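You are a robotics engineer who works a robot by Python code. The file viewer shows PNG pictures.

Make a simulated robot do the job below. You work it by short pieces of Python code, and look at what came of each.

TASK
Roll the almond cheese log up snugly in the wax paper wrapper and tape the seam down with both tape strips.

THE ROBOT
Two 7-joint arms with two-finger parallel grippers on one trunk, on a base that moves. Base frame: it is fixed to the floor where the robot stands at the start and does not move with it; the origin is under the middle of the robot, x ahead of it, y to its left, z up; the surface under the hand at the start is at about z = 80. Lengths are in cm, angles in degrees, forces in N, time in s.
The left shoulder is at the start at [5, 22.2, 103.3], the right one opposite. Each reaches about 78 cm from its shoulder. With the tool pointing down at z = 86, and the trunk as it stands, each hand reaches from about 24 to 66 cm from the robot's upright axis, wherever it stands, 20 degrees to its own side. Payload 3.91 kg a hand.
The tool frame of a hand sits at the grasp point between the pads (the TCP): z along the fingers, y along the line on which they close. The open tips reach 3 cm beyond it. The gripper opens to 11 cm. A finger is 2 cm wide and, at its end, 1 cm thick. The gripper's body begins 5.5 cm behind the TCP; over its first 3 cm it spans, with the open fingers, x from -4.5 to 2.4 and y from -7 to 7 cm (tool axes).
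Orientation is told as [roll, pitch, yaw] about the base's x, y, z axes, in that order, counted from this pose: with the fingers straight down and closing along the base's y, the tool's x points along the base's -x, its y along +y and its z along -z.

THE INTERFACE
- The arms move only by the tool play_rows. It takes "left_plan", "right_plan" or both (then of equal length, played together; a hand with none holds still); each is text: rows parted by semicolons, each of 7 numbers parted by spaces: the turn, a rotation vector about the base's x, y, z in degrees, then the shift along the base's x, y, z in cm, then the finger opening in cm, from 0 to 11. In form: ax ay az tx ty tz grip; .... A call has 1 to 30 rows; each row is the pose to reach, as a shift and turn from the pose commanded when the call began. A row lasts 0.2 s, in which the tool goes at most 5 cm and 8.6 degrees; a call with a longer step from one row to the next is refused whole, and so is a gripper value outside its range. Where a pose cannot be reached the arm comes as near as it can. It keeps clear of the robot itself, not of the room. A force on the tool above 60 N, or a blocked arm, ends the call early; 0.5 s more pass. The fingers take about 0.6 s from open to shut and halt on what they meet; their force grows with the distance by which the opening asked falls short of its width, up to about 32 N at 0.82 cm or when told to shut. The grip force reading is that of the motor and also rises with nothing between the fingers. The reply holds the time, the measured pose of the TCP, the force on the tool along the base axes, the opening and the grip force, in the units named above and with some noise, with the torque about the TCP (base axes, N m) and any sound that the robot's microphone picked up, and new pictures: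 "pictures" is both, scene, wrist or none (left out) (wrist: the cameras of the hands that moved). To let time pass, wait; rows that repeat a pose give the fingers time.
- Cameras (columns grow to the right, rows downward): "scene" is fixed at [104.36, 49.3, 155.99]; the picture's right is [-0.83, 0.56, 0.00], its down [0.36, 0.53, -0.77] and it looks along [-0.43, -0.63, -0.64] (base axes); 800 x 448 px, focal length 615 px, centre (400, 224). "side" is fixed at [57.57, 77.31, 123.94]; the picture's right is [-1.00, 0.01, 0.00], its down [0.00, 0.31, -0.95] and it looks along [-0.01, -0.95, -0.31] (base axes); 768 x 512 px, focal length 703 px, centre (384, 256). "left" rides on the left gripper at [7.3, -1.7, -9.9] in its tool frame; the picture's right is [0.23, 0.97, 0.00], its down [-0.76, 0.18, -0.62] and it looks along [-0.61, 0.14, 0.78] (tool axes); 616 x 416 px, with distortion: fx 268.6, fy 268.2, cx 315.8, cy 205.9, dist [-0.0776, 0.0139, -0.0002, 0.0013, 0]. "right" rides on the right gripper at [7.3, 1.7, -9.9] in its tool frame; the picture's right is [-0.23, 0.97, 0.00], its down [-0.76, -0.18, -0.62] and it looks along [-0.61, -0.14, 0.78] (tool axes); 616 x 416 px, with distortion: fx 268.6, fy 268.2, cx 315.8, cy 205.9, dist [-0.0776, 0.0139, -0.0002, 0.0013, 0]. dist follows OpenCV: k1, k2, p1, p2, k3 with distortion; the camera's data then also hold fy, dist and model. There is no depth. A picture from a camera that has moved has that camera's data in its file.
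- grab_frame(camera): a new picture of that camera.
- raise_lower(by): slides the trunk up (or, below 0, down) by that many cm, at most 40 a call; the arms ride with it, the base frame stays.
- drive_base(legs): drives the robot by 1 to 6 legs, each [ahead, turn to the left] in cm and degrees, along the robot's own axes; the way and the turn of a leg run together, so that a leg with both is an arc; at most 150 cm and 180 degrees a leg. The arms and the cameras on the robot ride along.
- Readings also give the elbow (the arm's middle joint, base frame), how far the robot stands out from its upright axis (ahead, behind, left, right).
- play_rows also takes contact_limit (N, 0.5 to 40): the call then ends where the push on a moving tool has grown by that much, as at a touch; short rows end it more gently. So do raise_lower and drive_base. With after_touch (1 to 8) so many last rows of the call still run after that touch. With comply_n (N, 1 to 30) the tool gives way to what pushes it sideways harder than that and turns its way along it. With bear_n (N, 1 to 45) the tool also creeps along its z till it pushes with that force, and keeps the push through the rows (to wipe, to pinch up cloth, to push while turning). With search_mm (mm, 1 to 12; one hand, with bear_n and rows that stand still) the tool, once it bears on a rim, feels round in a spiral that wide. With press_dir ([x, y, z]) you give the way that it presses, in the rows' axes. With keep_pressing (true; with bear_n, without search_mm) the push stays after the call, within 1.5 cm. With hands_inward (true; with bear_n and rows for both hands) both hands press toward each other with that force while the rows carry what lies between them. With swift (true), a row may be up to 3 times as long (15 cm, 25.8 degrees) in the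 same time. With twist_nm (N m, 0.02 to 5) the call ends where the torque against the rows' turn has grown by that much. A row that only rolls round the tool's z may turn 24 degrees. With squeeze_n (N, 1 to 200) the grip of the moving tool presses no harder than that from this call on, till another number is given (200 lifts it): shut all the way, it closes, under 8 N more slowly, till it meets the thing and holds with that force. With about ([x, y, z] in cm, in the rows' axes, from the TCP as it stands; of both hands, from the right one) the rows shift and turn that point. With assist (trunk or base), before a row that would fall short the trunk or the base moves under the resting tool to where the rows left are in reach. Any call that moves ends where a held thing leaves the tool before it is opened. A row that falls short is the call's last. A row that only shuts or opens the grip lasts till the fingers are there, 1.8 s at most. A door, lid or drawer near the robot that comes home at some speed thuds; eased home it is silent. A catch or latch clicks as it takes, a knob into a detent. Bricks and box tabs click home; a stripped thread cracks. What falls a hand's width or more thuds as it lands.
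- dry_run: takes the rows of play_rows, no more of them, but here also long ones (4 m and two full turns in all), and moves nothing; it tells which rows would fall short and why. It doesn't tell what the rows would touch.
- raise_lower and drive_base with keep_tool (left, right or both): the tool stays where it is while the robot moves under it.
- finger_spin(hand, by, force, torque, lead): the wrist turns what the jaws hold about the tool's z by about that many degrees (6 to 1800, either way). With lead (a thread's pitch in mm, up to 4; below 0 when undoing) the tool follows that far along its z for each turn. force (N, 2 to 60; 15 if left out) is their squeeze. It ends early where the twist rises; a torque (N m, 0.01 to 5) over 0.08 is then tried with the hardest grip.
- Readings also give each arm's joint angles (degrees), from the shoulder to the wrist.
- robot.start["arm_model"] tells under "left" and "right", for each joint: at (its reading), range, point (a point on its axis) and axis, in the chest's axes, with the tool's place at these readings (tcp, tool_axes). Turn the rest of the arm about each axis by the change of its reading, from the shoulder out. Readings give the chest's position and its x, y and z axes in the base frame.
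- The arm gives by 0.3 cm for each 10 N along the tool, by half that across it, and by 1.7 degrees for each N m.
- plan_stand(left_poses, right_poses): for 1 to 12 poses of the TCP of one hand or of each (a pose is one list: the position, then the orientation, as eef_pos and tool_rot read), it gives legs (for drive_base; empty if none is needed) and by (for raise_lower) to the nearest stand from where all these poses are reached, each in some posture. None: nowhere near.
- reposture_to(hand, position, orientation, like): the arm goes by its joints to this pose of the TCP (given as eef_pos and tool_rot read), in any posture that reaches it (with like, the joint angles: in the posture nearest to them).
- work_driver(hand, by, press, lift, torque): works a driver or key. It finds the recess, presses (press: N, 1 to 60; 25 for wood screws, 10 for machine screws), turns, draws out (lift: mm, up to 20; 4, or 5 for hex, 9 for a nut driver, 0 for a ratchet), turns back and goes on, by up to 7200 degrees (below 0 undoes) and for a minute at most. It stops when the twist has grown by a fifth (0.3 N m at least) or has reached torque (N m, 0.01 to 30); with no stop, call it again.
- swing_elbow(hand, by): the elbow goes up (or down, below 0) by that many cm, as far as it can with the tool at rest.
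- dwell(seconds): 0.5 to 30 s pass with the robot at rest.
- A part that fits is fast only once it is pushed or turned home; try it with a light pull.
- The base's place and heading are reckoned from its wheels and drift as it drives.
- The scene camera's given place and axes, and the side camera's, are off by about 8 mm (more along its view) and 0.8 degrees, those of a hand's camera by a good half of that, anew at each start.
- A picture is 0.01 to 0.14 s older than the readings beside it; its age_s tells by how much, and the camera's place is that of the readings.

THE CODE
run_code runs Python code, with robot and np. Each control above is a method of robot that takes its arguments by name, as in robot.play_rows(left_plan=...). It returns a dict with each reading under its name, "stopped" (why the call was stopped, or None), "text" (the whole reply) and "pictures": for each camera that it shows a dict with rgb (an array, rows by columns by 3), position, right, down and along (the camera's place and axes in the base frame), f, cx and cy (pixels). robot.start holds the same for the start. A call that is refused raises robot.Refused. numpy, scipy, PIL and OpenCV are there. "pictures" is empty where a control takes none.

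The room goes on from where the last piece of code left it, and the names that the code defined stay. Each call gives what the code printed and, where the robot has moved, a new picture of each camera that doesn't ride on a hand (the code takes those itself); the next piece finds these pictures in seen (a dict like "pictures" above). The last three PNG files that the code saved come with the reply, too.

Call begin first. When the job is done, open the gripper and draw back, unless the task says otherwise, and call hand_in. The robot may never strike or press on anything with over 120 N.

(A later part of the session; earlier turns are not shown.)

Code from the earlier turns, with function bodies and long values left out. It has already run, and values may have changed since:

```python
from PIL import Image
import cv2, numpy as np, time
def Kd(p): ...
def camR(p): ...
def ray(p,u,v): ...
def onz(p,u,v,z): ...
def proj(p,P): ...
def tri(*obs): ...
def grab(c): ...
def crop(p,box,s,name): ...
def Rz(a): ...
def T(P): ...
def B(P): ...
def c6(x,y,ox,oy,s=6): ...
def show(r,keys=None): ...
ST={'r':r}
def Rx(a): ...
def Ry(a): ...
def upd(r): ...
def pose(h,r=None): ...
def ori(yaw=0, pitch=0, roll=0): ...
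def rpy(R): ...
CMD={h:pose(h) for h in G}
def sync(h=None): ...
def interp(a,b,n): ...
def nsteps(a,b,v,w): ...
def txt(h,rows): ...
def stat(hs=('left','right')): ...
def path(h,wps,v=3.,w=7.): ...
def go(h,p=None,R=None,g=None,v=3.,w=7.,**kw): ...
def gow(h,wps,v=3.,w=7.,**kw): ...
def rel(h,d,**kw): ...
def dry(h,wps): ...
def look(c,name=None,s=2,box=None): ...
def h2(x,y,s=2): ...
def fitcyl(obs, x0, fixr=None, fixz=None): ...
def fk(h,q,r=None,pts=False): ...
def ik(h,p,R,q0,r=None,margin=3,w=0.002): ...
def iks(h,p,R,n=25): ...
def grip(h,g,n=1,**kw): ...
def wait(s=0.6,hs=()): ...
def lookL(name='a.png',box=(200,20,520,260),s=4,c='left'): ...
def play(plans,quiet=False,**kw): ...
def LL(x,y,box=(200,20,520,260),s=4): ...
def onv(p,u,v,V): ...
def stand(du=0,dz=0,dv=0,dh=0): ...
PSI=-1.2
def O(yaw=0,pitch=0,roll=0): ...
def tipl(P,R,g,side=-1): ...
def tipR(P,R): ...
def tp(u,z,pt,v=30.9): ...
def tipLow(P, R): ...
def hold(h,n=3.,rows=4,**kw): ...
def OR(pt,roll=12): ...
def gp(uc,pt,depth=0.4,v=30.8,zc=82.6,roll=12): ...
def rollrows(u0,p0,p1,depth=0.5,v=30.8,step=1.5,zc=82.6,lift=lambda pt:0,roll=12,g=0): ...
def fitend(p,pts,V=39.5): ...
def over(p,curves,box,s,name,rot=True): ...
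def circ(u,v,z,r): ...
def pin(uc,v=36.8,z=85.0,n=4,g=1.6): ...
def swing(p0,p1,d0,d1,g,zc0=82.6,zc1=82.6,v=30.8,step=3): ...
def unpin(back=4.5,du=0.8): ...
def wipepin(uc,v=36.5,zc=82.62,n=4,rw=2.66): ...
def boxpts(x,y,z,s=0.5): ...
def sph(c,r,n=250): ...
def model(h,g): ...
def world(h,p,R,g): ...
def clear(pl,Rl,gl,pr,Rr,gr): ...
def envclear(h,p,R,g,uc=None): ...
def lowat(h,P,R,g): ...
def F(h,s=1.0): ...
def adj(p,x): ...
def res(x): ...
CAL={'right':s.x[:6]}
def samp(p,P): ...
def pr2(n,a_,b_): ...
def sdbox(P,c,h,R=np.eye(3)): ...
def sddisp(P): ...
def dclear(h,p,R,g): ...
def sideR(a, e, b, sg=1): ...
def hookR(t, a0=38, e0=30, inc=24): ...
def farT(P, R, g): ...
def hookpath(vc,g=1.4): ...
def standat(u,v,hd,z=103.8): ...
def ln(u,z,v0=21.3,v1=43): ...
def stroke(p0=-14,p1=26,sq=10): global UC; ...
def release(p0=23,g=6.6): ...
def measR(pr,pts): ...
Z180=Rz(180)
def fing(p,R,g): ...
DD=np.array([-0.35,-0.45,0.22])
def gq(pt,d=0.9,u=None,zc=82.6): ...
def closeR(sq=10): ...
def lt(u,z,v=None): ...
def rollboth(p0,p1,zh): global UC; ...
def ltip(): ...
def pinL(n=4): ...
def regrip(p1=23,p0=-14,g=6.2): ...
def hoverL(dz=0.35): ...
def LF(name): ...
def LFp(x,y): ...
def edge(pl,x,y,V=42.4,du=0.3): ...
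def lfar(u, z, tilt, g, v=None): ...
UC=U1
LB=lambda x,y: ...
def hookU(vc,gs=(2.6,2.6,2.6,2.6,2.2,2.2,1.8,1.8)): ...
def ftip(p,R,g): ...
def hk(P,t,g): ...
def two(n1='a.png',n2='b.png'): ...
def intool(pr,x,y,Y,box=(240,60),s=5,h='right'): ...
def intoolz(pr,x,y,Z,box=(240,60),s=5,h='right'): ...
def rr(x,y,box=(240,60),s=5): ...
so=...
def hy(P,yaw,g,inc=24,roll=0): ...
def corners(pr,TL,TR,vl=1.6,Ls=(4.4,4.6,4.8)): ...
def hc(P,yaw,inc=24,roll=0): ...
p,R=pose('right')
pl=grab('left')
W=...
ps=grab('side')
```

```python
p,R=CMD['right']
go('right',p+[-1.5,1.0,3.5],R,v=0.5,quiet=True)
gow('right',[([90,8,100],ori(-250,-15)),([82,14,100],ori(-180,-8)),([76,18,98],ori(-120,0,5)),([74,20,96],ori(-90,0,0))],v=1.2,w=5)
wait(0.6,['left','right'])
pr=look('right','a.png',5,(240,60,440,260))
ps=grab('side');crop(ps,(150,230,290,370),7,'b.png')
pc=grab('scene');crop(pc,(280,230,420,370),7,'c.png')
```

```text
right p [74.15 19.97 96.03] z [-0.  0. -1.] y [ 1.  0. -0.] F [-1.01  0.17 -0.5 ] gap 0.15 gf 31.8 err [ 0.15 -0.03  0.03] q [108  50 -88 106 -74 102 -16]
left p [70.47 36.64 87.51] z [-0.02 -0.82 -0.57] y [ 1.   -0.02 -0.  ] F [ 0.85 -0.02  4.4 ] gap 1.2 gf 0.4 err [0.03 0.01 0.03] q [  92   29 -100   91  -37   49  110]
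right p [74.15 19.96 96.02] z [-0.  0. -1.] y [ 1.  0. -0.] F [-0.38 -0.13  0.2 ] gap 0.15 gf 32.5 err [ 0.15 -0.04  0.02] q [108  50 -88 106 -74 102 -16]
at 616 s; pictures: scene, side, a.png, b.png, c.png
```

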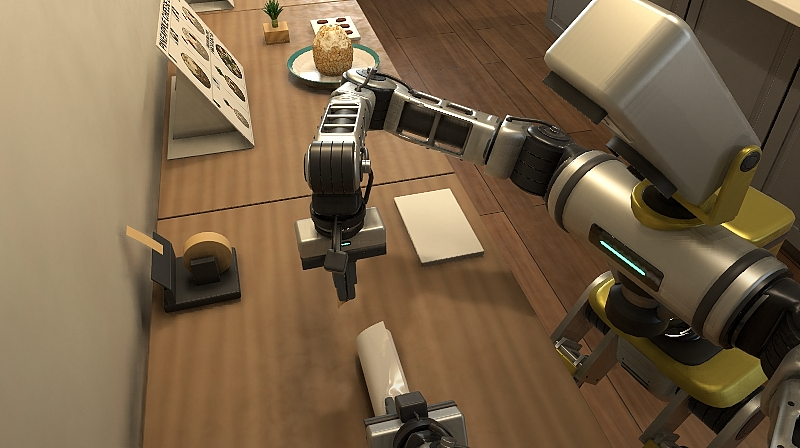

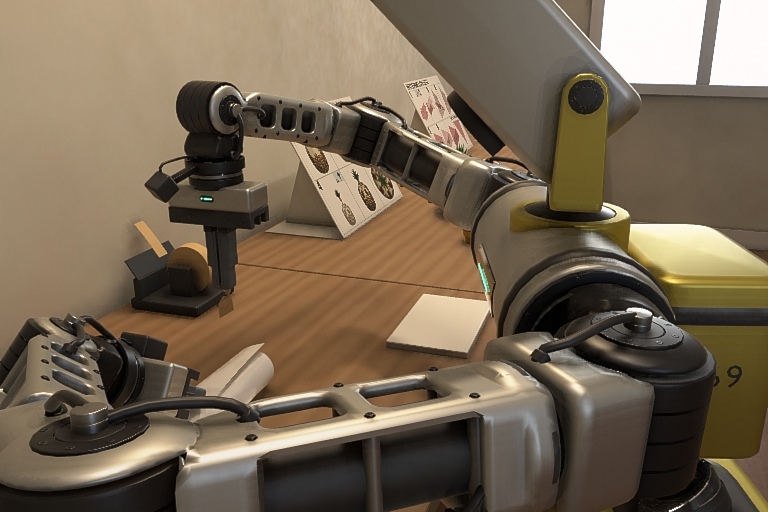

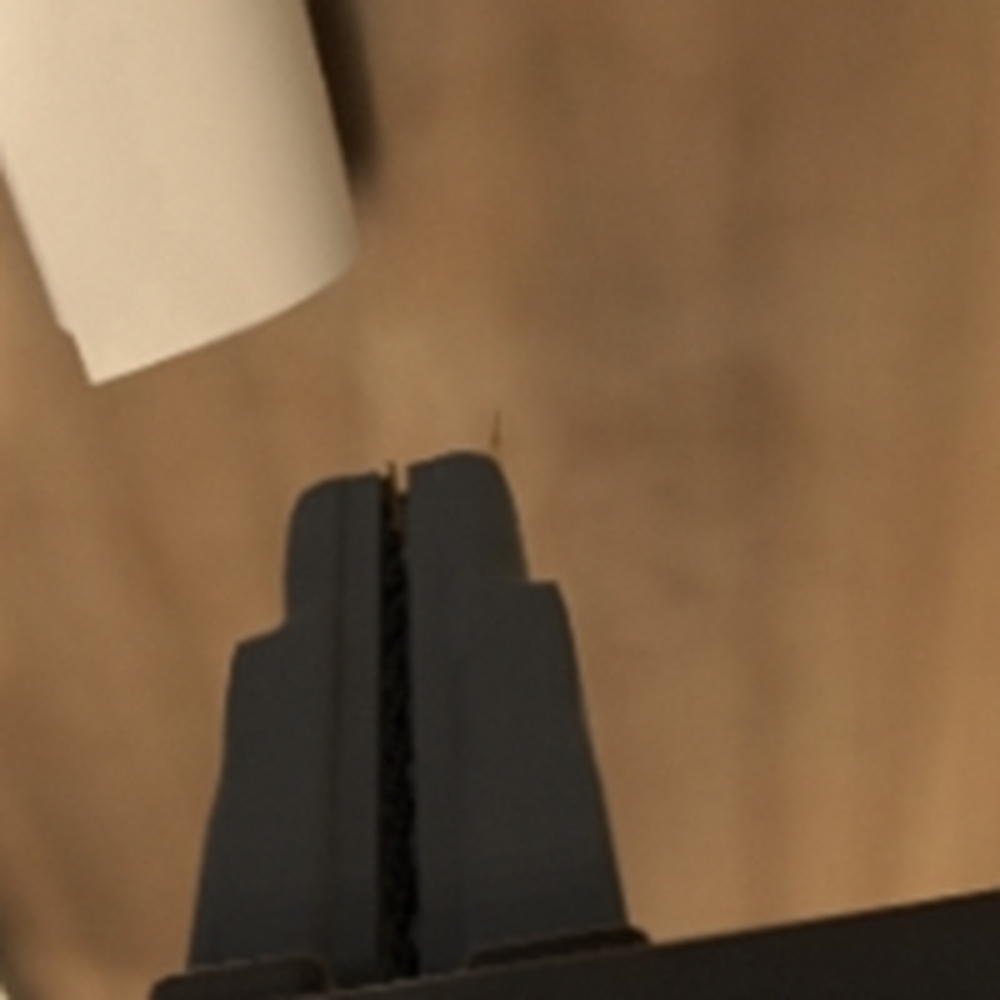

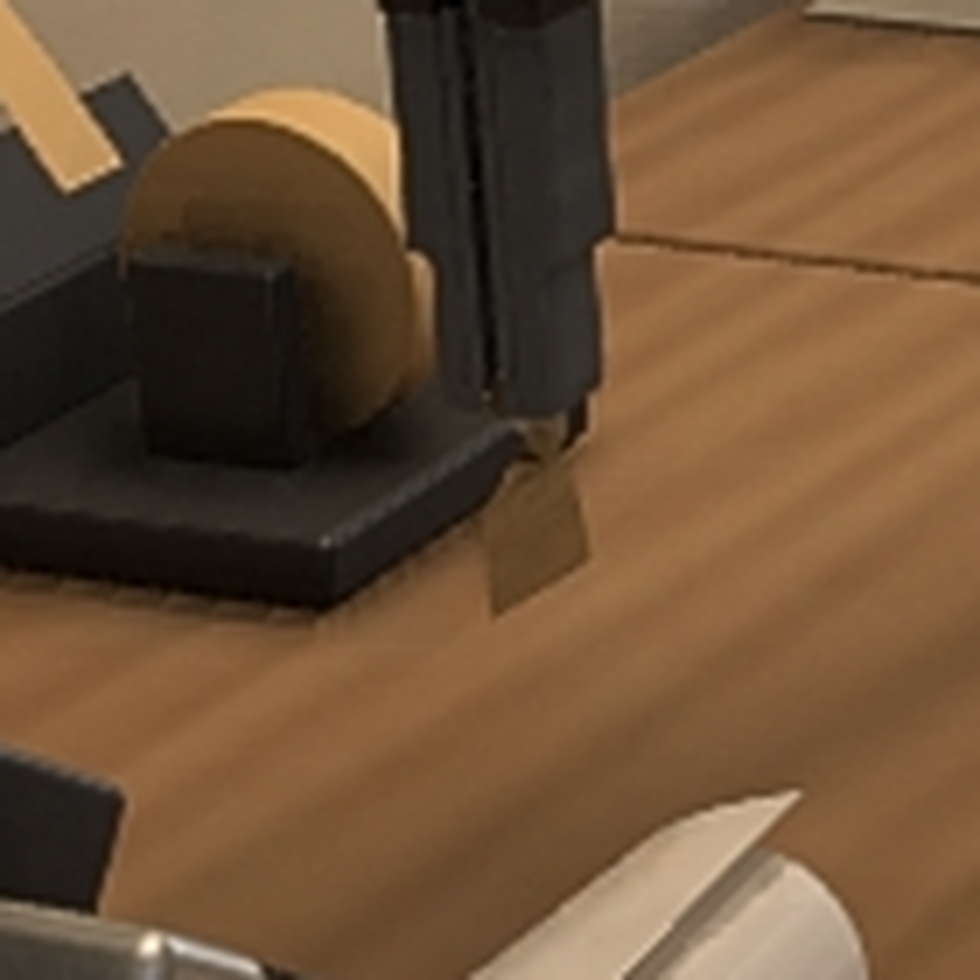

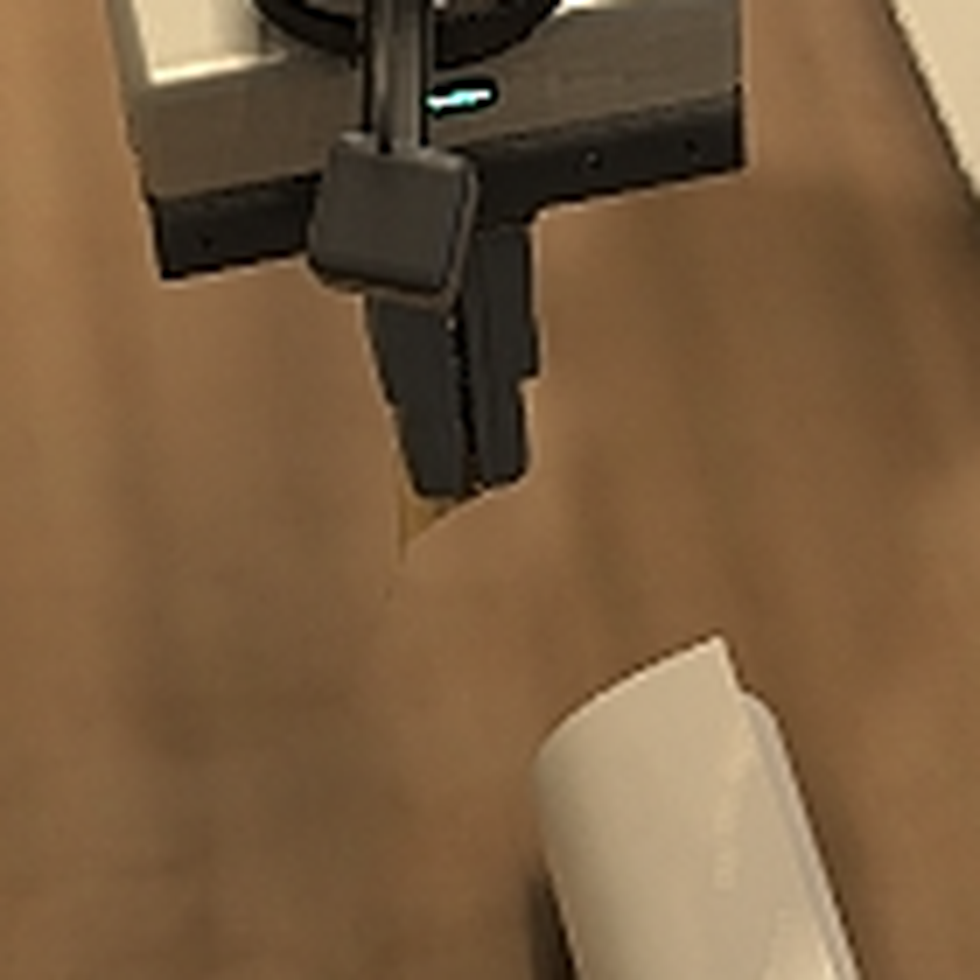

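```python
pL=pose('left')
Wa=(np.array([77.5,30,94.]),ori(-90,0,0));Wb=(np.array([77.5,30,94.]),ori(-170,0,0))
print([clear(*pL,1.2,p,R,0) for p,R in (Wa,Wb)])
go('right',*Wa,v=1.2,w=4);wait(0.6)
la=grab('left');sa=grab('side');ca=grab('scene');Pa=pose('right')
c=proj(la,B(Wa[0]+[0,0,-5]))[0].astype(int);print(c)
boxa=(c[0]-60,c[1]-60,c[0]+60,c[1]+60);crop(la,boxa,8,'a.png');Image.open('a.png').rotate(180).save('a.png')
go('right',*Wb,v=1.2,w=6);wait(0.6)
lb=grab('left');sb=grab('side');Pb=pose('right')
crop(lb,boxa,8,'b.png');Image.open('b.png').rotate(180).save('b.png')
```

```text
[np.float64(6.77), np.float64(6.47)]
right p [77.71 30.14 93.95] z [-0.01 -0.   -1.  ] y [ 1.    0.   -0.01] F [-0.5  -0.07 -0.2 ] gap 0.12 gf 32.1 err [ 0.21  0.14 -0.05] q [104  31 -91  88 -77  97 -15]
[393 232]
right p [77.6  30.14 93.96] z [ 0.  0. -1.] y [ 0.17 -0.98 -0.  ] F [ 0.25 -0.12 -0.5 ] gap 0.15 gf 32.2 err [ 0.1   0.14 -0.04] q [109  31 -97  89 -74  93  64]
at 624 s; pictures: scene, side, a.png, b.png
```

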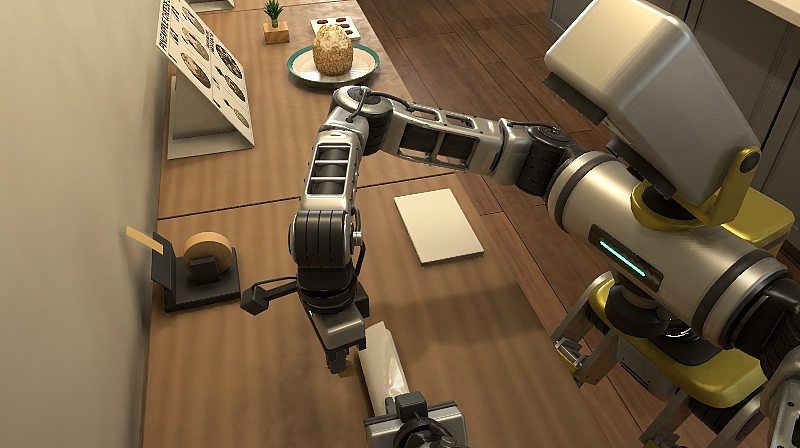

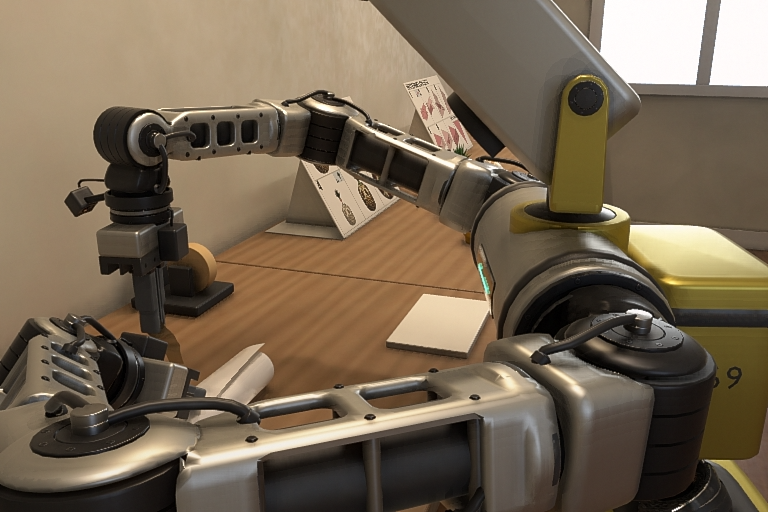

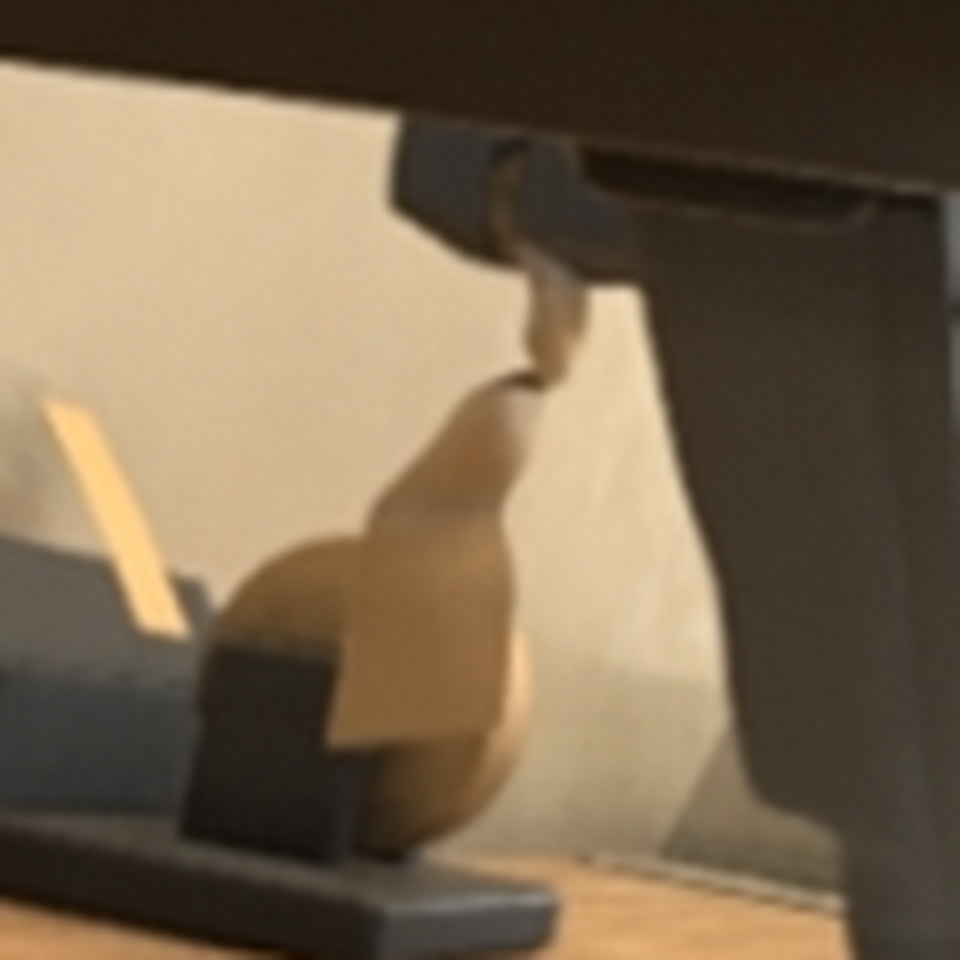

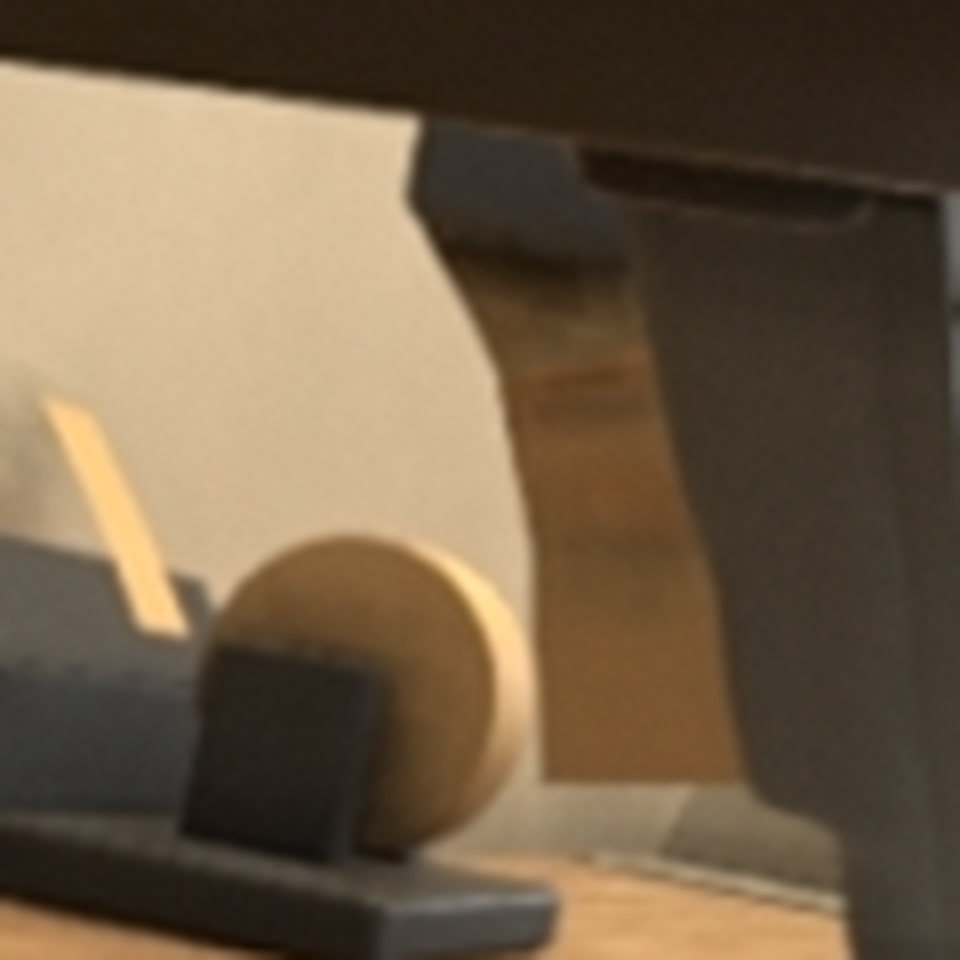

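```python
def tray(pic,P,x,y):
    o,r=ray(pic,x,y);p,R=P;return R.T@(T(o)-p),R.T@T(r)
def tri2(rs):
    A=np.zeros((3,3));b=np.zeros(3)
    for o,r in rs: M=np.eye(3)-np.outer(r,r);A+=M;b+=M@o
    X=np.linalg.solve(A,b);return X.round(2),[round(float(np.linalg.norm((np.eye(3)-np.outer(r,r))@(X-o))),2) for o,r in rs]
La=lambda x,y:LL(x,y,boxa,8)
Ps=(np.array([74.15,19.96,96.02]),ori(-90,0,0))
S=lambda x,y:(150+(x+.5)/7-.5-so[0],230+(y+.5)/7-.5-so[1])
Ar=adj(pr,CAL['right'])
print('fingertip proj a',[(np.array(boxa[2:])-proj(la,B(Pa[0]+Pa[1]@np.array(c)))[0]-.5)*8-.5 for c in [(1,1,3),(-1,1,3),(-1,-1,3),(1,0,3)]])
print('fingertip side',[(proj(ps,B(Ps[0]+Ps[1]@np.array(c)))[0]+so-[150,230]+.5)*7-.5 for c in [(1,1,3),(1,-1,3),(-1,-1,3),(1,0,3)]])
print('end +x',tri2([tray(la,Pa,*La(328,745)),tray(lb,Pb,*La(543,783)),tray(ps,Ps,*S(495,617)),tray(Ar,Ps,240+497.5/5-.5,60+412.5/5-.5)]))
print('end -x',tri2([tray(la,Pa,*La(497,735)),tray(lb,Pb,*La(770,783)),tray(ps,Ps,*S(592,555))]))
print('kink2 +x',tri2([tray(la,Pa,*La(368,520)),tray(lb,Pb,*La(535,545)),tray(ps,Ps,*S(482,505))]))
print('kink1 +x',tri2([tray(la,Pa,*La(525,365)),tray(lb,Pb,*La(500,378))]))
crop(sa,(100,280,240,420),7,'a.png');crop(sb,(100,280,240,420),7,'b.png');crop(ca,(280,310,400,430),8,'c.png')
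```

```text
fingertip proj a [array([348.11, 217.15]), array([438.1 , 274.83]), array([629.85, 304.77]), array([451.96, 232.83])]
fingertip side [array([446.29, 415.95]), array([545. , 428.8]), array([602.53, 391.6 ]), array([495.47, 422.35])]
end +x (array([-1.01,  1.16,  7.71]), [0.04, 0.17, 0.38, 0.34])
end -x (array([-3.36,  0.64,  7.33]), [0.23, 0.04, 0.23])
kink2 +x (array([-0.64,  1.24,  5.44]), [0.22, 0.02, 0.22])
kink1 +x (array([-0.31, -0.35,  3.99]), [0.14, 0.14])
at 624 s; pictures: a.png, b.png, c.png
```

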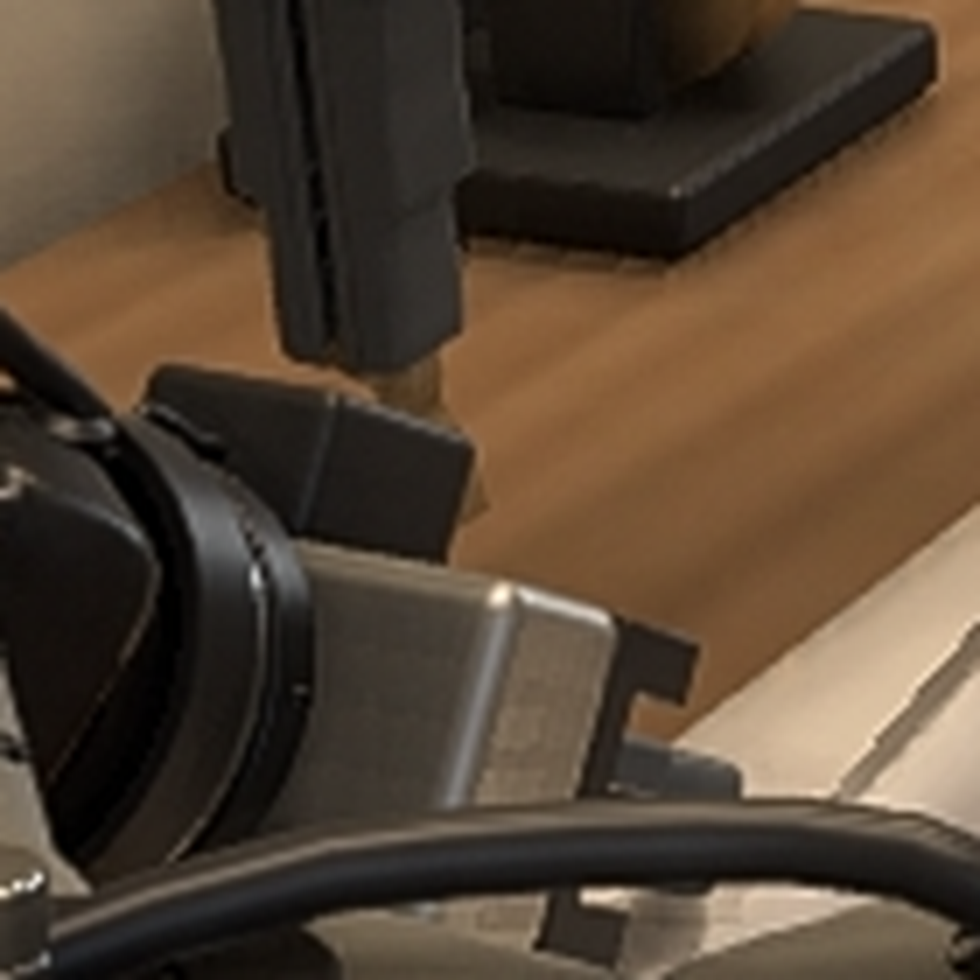

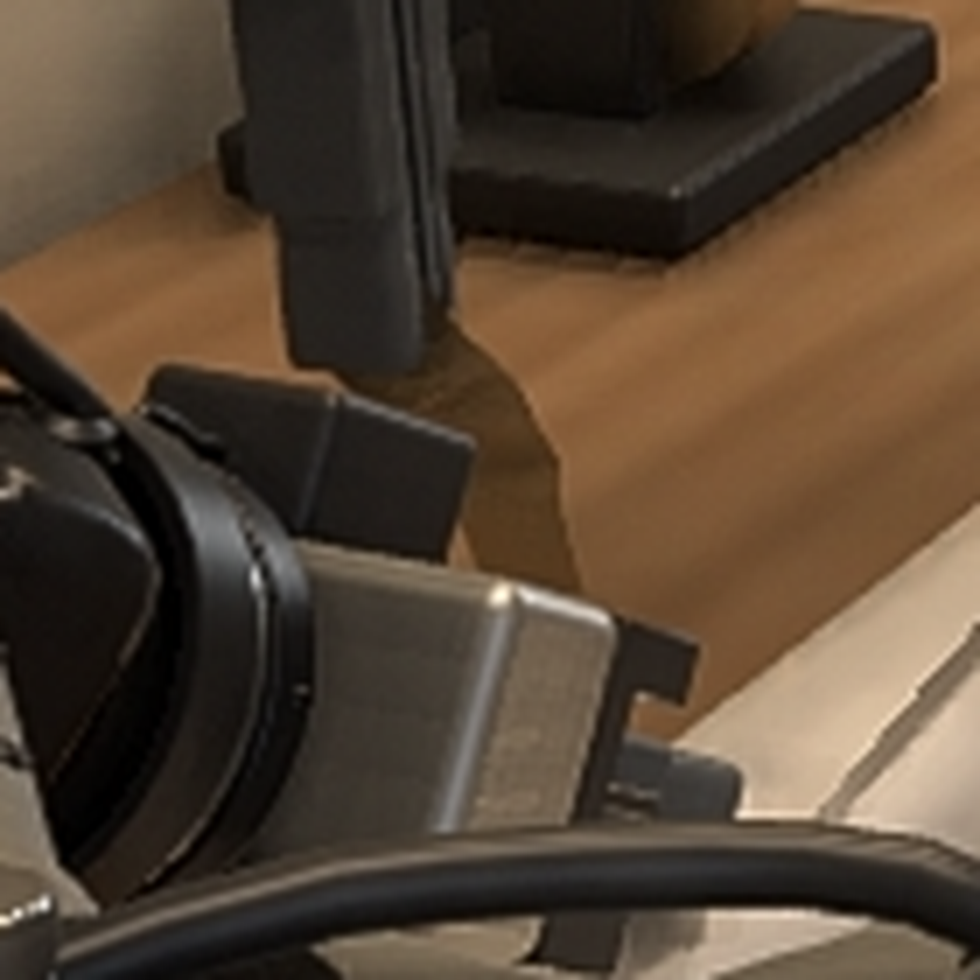

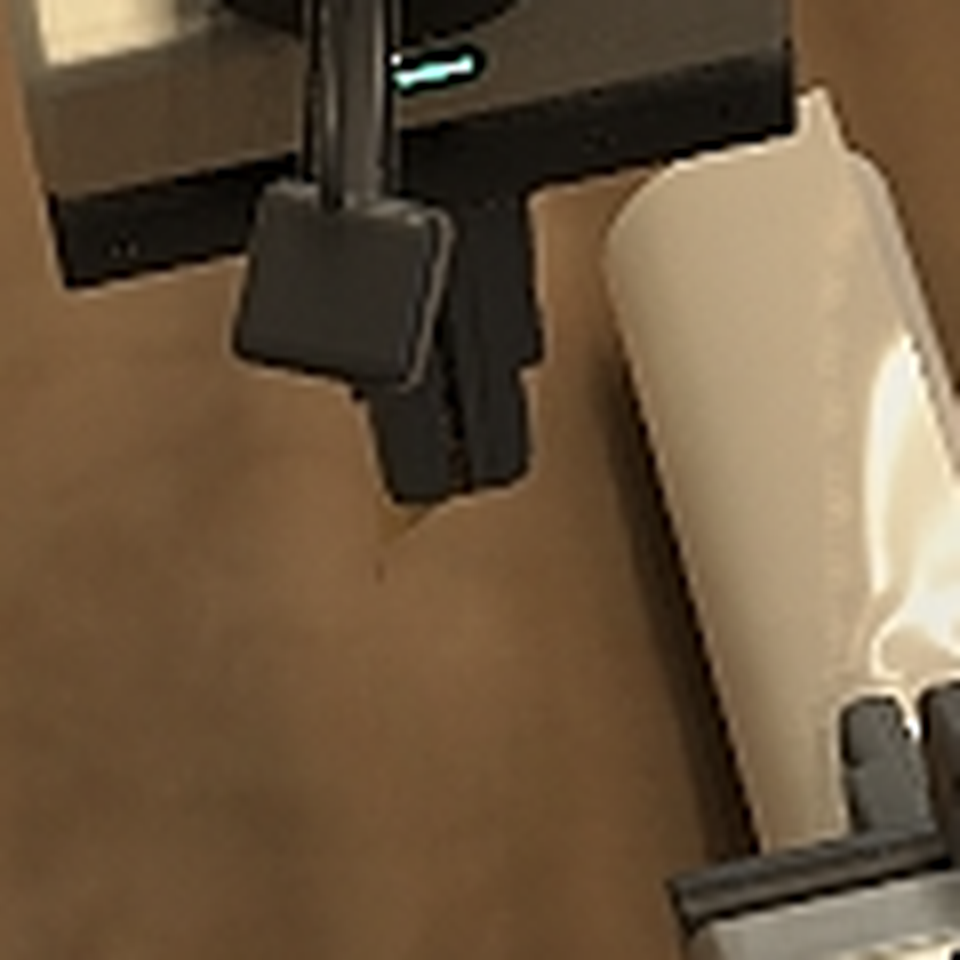

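```python
E0=np.array([-2.2,0.95,7.5]);wT=np.array([2.35,0.52,0.38]);wT/=np.linalg.norm(wT)
lT=np.array([-0.16,-0.03,0.99]);lT-=(lT@wT)*wT;lT/=np.linalg.norm(lT);MT=np.c_[wT,np.cross(lT,wT),lT]
def endpose(P,slope):
    w=Rz(PSI)@np.array([0,1.,0]);l=Rz(PSI)@np.array([np.cos(np.radians(slope)),0,-np.sin(np.radians(slope))])
    R=np.c_[w,np.cross(l,w),l]@MT.T;return np.array(P,float)-R@E0,R
def onroll(th,r,v,uc=None): 
    return np.array([(UC if uc is None else uc)+0.015*(v-30.4)-r*np.sin(np.radians(th)),v,82.6-r*np.cos(np.radians(th))])
UC=70.4;VT=27.0
q=np.array([108,50,-88,106,-74,102,-16.])
for sl in (60,50,45,40,35):
    p,R=endpose(onroll(215,2.8,VT),sl);q,e=ik('right',p,R,q);print(sl,p.round(1),R[:,2].round(2),q.round().astype(int),round(e,2),clear(*pL,1.2,p,R,0),envclear('right',p,R,0))
```

```text
60 [66.9 27.9 90.9] [ 0.49  0.15 -0.86] [ 103   41  -90  138 -108   92    9] 0.0 4.72 {'Ftab': np.float64(7.78), 'Btab': np.float64(12.68), 'Froll': np.float64(2.8), 'Broll': np.float64(10.97)}
50 [66.  27.9 89.9] [ 0.63  0.14 -0.76] [ 102   35  -95  141 -119   98   17] 1.37 4.51 {'Ftab': np.float64(6.98), 'Btab': np.float64(10.42), 'Froll': np.float64(2.37), 'Broll': np.float64(10.53)}
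45 [65.6 27.9 89.4] [ 0.7   0.14 -0.7 ] [ 100   31  -96  141 -125  103   20] 2.34 4.43 {'Ftab': np.float64(6.53), 'Btab': np.float64(9.16), 'Froll': np.float64(2.15), 'Broll': np.float64(10.3)}
40 [65.2 27.9 88.8] [ 0.76  0.14 -0.64] [  94   27  -96  141 -133  110   20] 3.06 4.38 {'Ftab': np.float64(6.06), 'Btab': np.float64(7.87), 'Froll': np.float64(1.92), 'Broll': np.float64(10.07)}
35 [64.9 27.9 88.2] [ 0.81  0.14 -0.57] [  97   22 -105  141 -138  112   27] 3.47 4.36 {'Ftab': np.float64(5.59), 'Btab': np.float64(6.55), 'Froll': np.float64(1.69), 'Broll': np.float64(9.84)}
at 624 s; pictures: none, as the robot has not moved
```

```python
def views(tag=''):
    pl=grab('left');crop(pl,(260,110,420,270),6,'a.png');Image.open('a.png').rotate(180).save('a.png')
    pr=look('right','b.png',5,(240,40,440,240))
    pc=grab('scene');crop(pc,(335,315,435,415),9,'c.png');return pl,pr,pc
p,R=endpose(onroll(224,3.5,VT),60)
gow('right',[([75,28,97],ori(-110,-5,5)),(p+[2.0,0,3.0],R)],v=1.0,w=5,quiet=True)
go('right',p,R,v=0.4);wait(0.6,['left'])
pl,pr,pc=views()
```

```text
right p [67.89 27.93 91.22] z [ 0.49  0.15 -0.86] y [0.83 0.2  0.51] F [-0.91 -0.74 -0.4 ] gap 0.12 gf 31.9 err [0.14 0.07 0.1 ] q [ 109   42  -96  136 -106   87    8]
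left p [70.47 36.64 87.51] z [-0.02 -0.82 -0.57] y [ 1.   -0.02 -0.  ] F [-0.18 -0.38  4.5 ] gap 1.2 gf 0.0 err [0.03 0.01 0.03] q [  92   29 -100   91  -37   49  110]
at 634 s; pictures: scene, side, a.png, b.png, c.png
```

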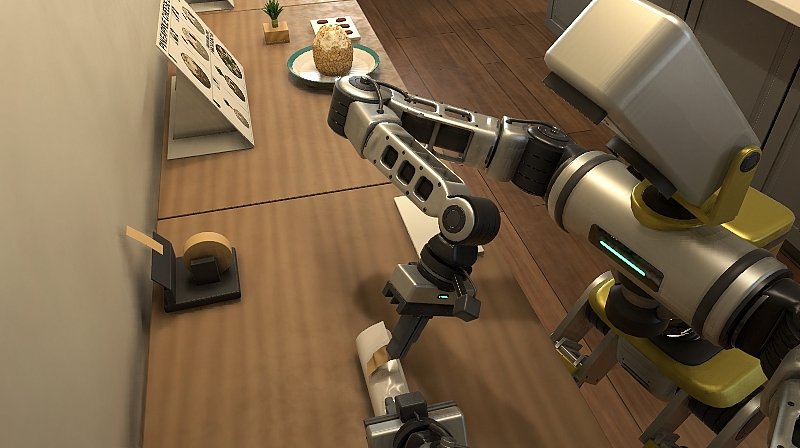

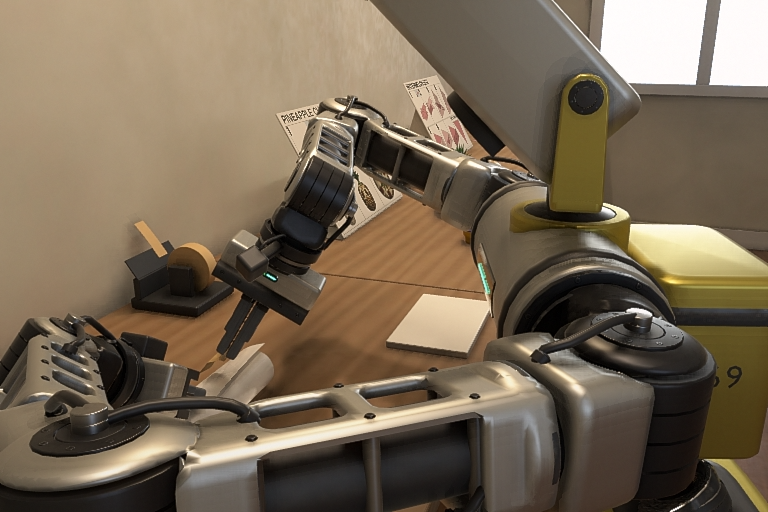

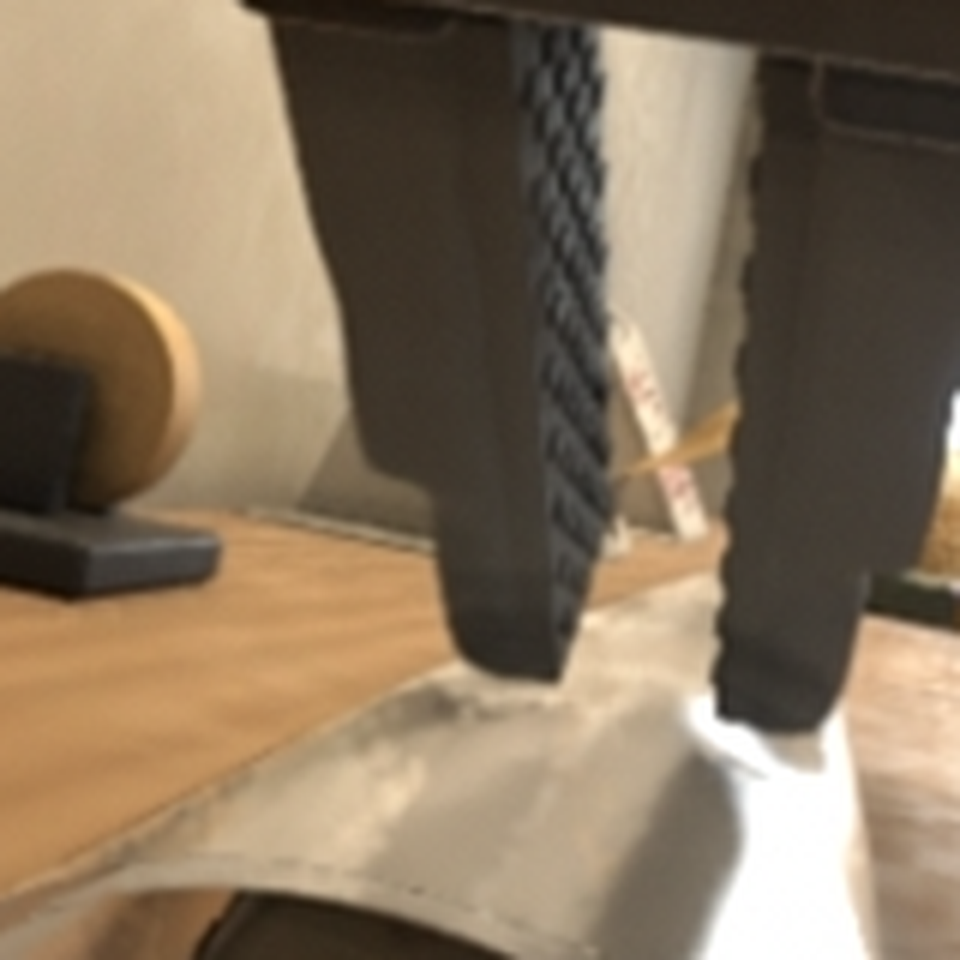

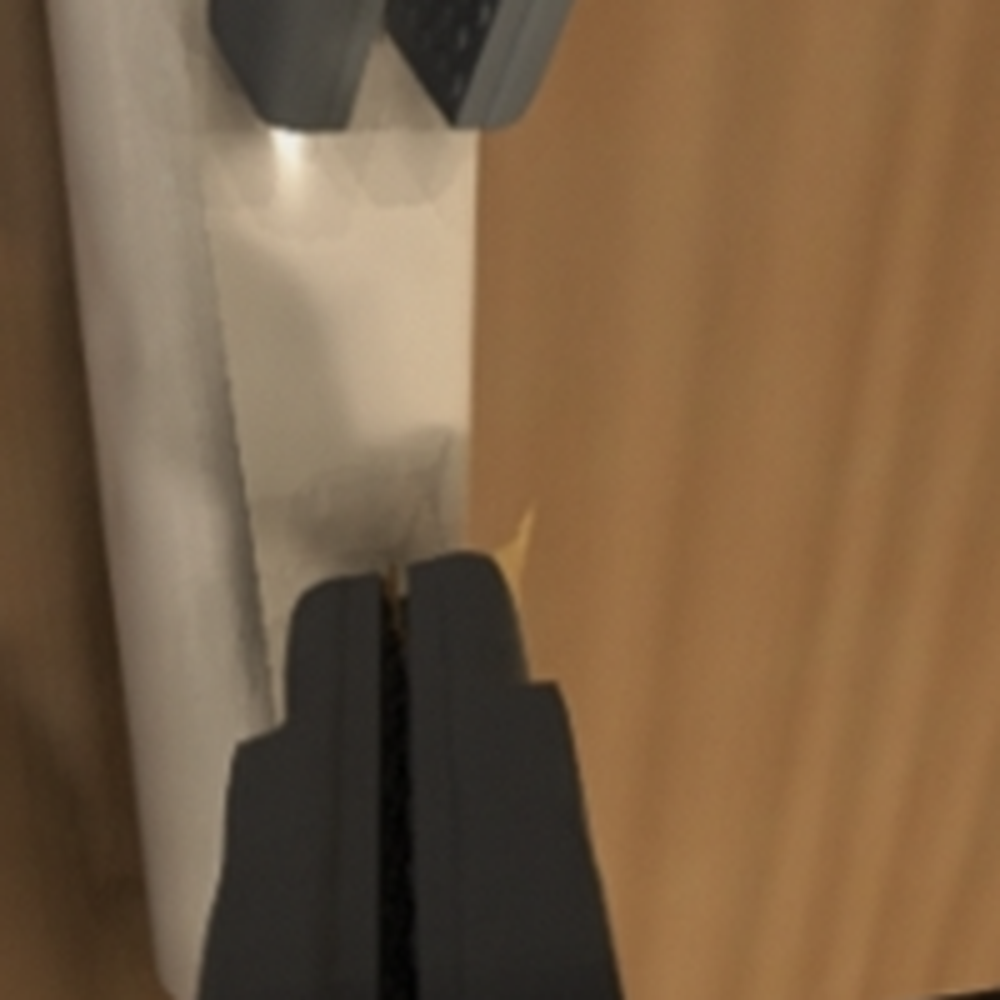

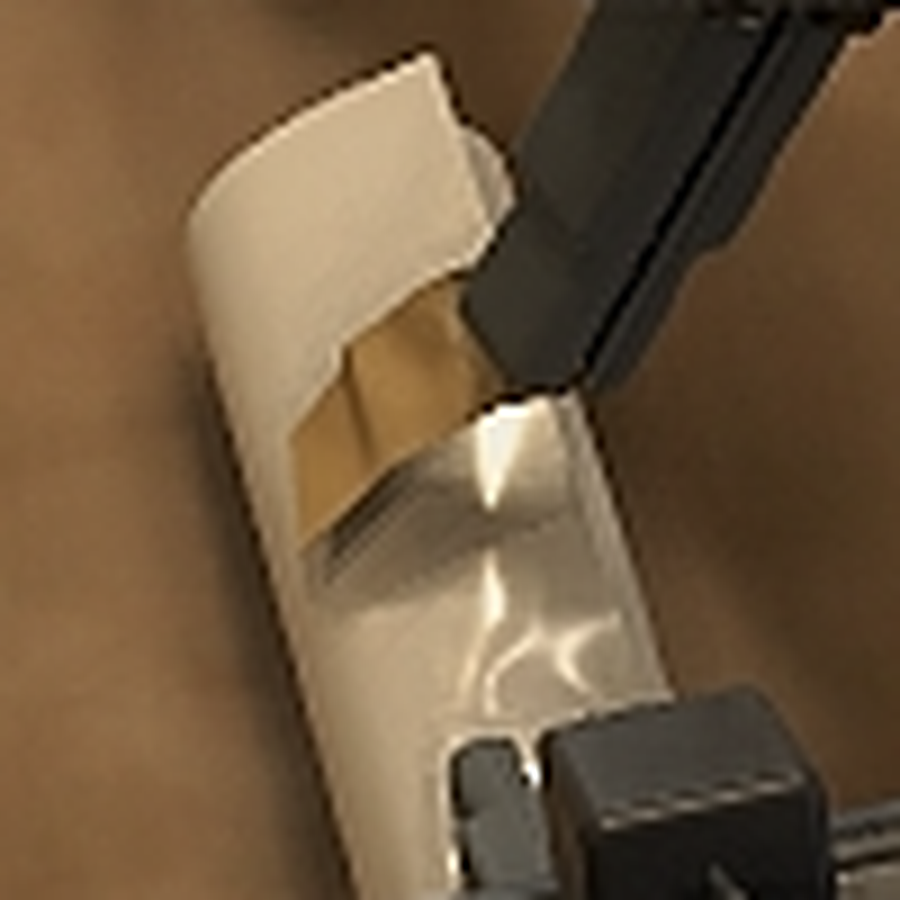

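```python
P=pose('right');A=adj(pr,CAL['right'])
Sc=lambda x,y:np.array([335+(x+.5)/9-.5,315+(y+.5)/9-.5])
print('scene tip corners pred',[((proj(pc,B(P[0]+P[1]@np.array(c)))[0]-[335,315]+.5)*9-.5).round() for c in [(1,0,3),(1,1,3),(-1,1,3)]])
pLt=pose('left')
print('left tips pred',[((proj(pc,B(pLt[0]+pLt[1]@np.array(c)))[0]-[335,315]+.5)*9-.5).round() for c in [(-1,0.6,3),(-1,1.6,3),(-1,-0.6,3)]])
ps=grab('side');crop(ps,(180,325,270,415),10,'a.png')
print('side tip corners pred',[((proj(ps,B(P[0]+P[1]@np.array(c)))[0]+so-[180,325]+.5)*10-.5).round() for c in [(1,0,3),(1,1,3),(1,-1,3)]])
for c in [(-1.01,1.16,7.71),(-3.36,0.64,7.33),(-0.64,1.24,5.44)]:
    X=P[0]+P[1]@np.array(c);print(X.round(2),((proj(pc,B(X))[0]-[335,315]+.5)*9-.5).round(),((proj(A,B(X))[0]-[240,40]+.5)*5-.5).round(),((proj(ps,B(X))[0]+so-[180,325]+.5)*10-.5).round())
```

```text
scene tip corners pred [array([539., 322.]), array([489., 322.]), array([426., 233.])]
left tips pred [array([490., 659.]), array([424., 672.]), array([569., 642.])]
side tip corners pred [array([433., 310.]), array([356., 266.]), array([510., 354.])]
[72.91 28.32 85.19] [289. 464.] [520. 513.] [218. 497.]
[72.87 25.88 85.19] [258. 342.] [514. 673.] [332. 408.]
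[71.77 28.36 87.18] [358. 370.] [536. 563.] [287. 359.]
at 635 s; pictures: a.png
```

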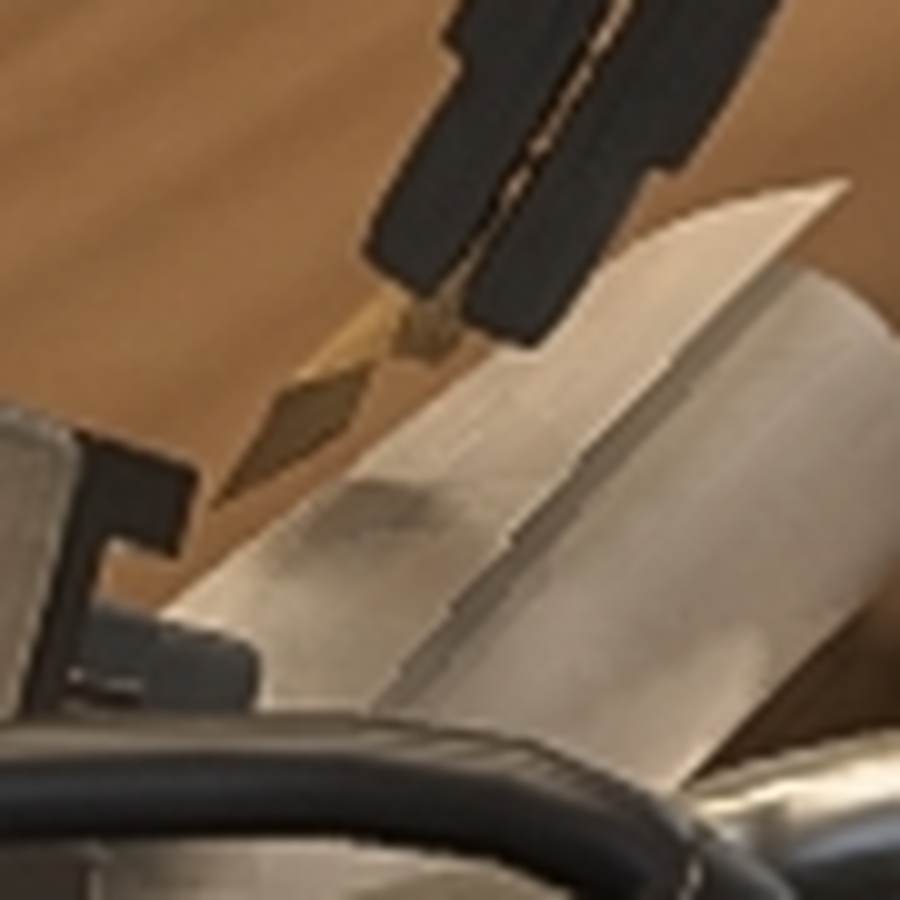

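```python
def views(n=('a.png','b.png','c.png')):
    ps=grab('side');crop(ps,(180,325,270,415),10,n[0])
    pr=look('right',n[1],5,(240,40,440,240))
    pc=grab('scene');crop(pc,(335,315,435,415),9,n[2]);return ps,pr,pc
p,R=CMD['right']
go('right',p+[-0.95,0,-0.65],R,v=0.12);wait(0.8)
ps,pr,pc=views()
```

```text
right p [66.97 27.89 90.48] z [ 0.49  0.15 -0.86] y [0.83 0.2  0.51] F [ 0.13 -0.06 -0.2 ] gap 0.12 gf 31.9 err [0.16 0.04 0.01] q [ 108   41  -96  138 -107   88   11]
at 638 s; pictures: scene, side, a.png, b.png, c.png
```

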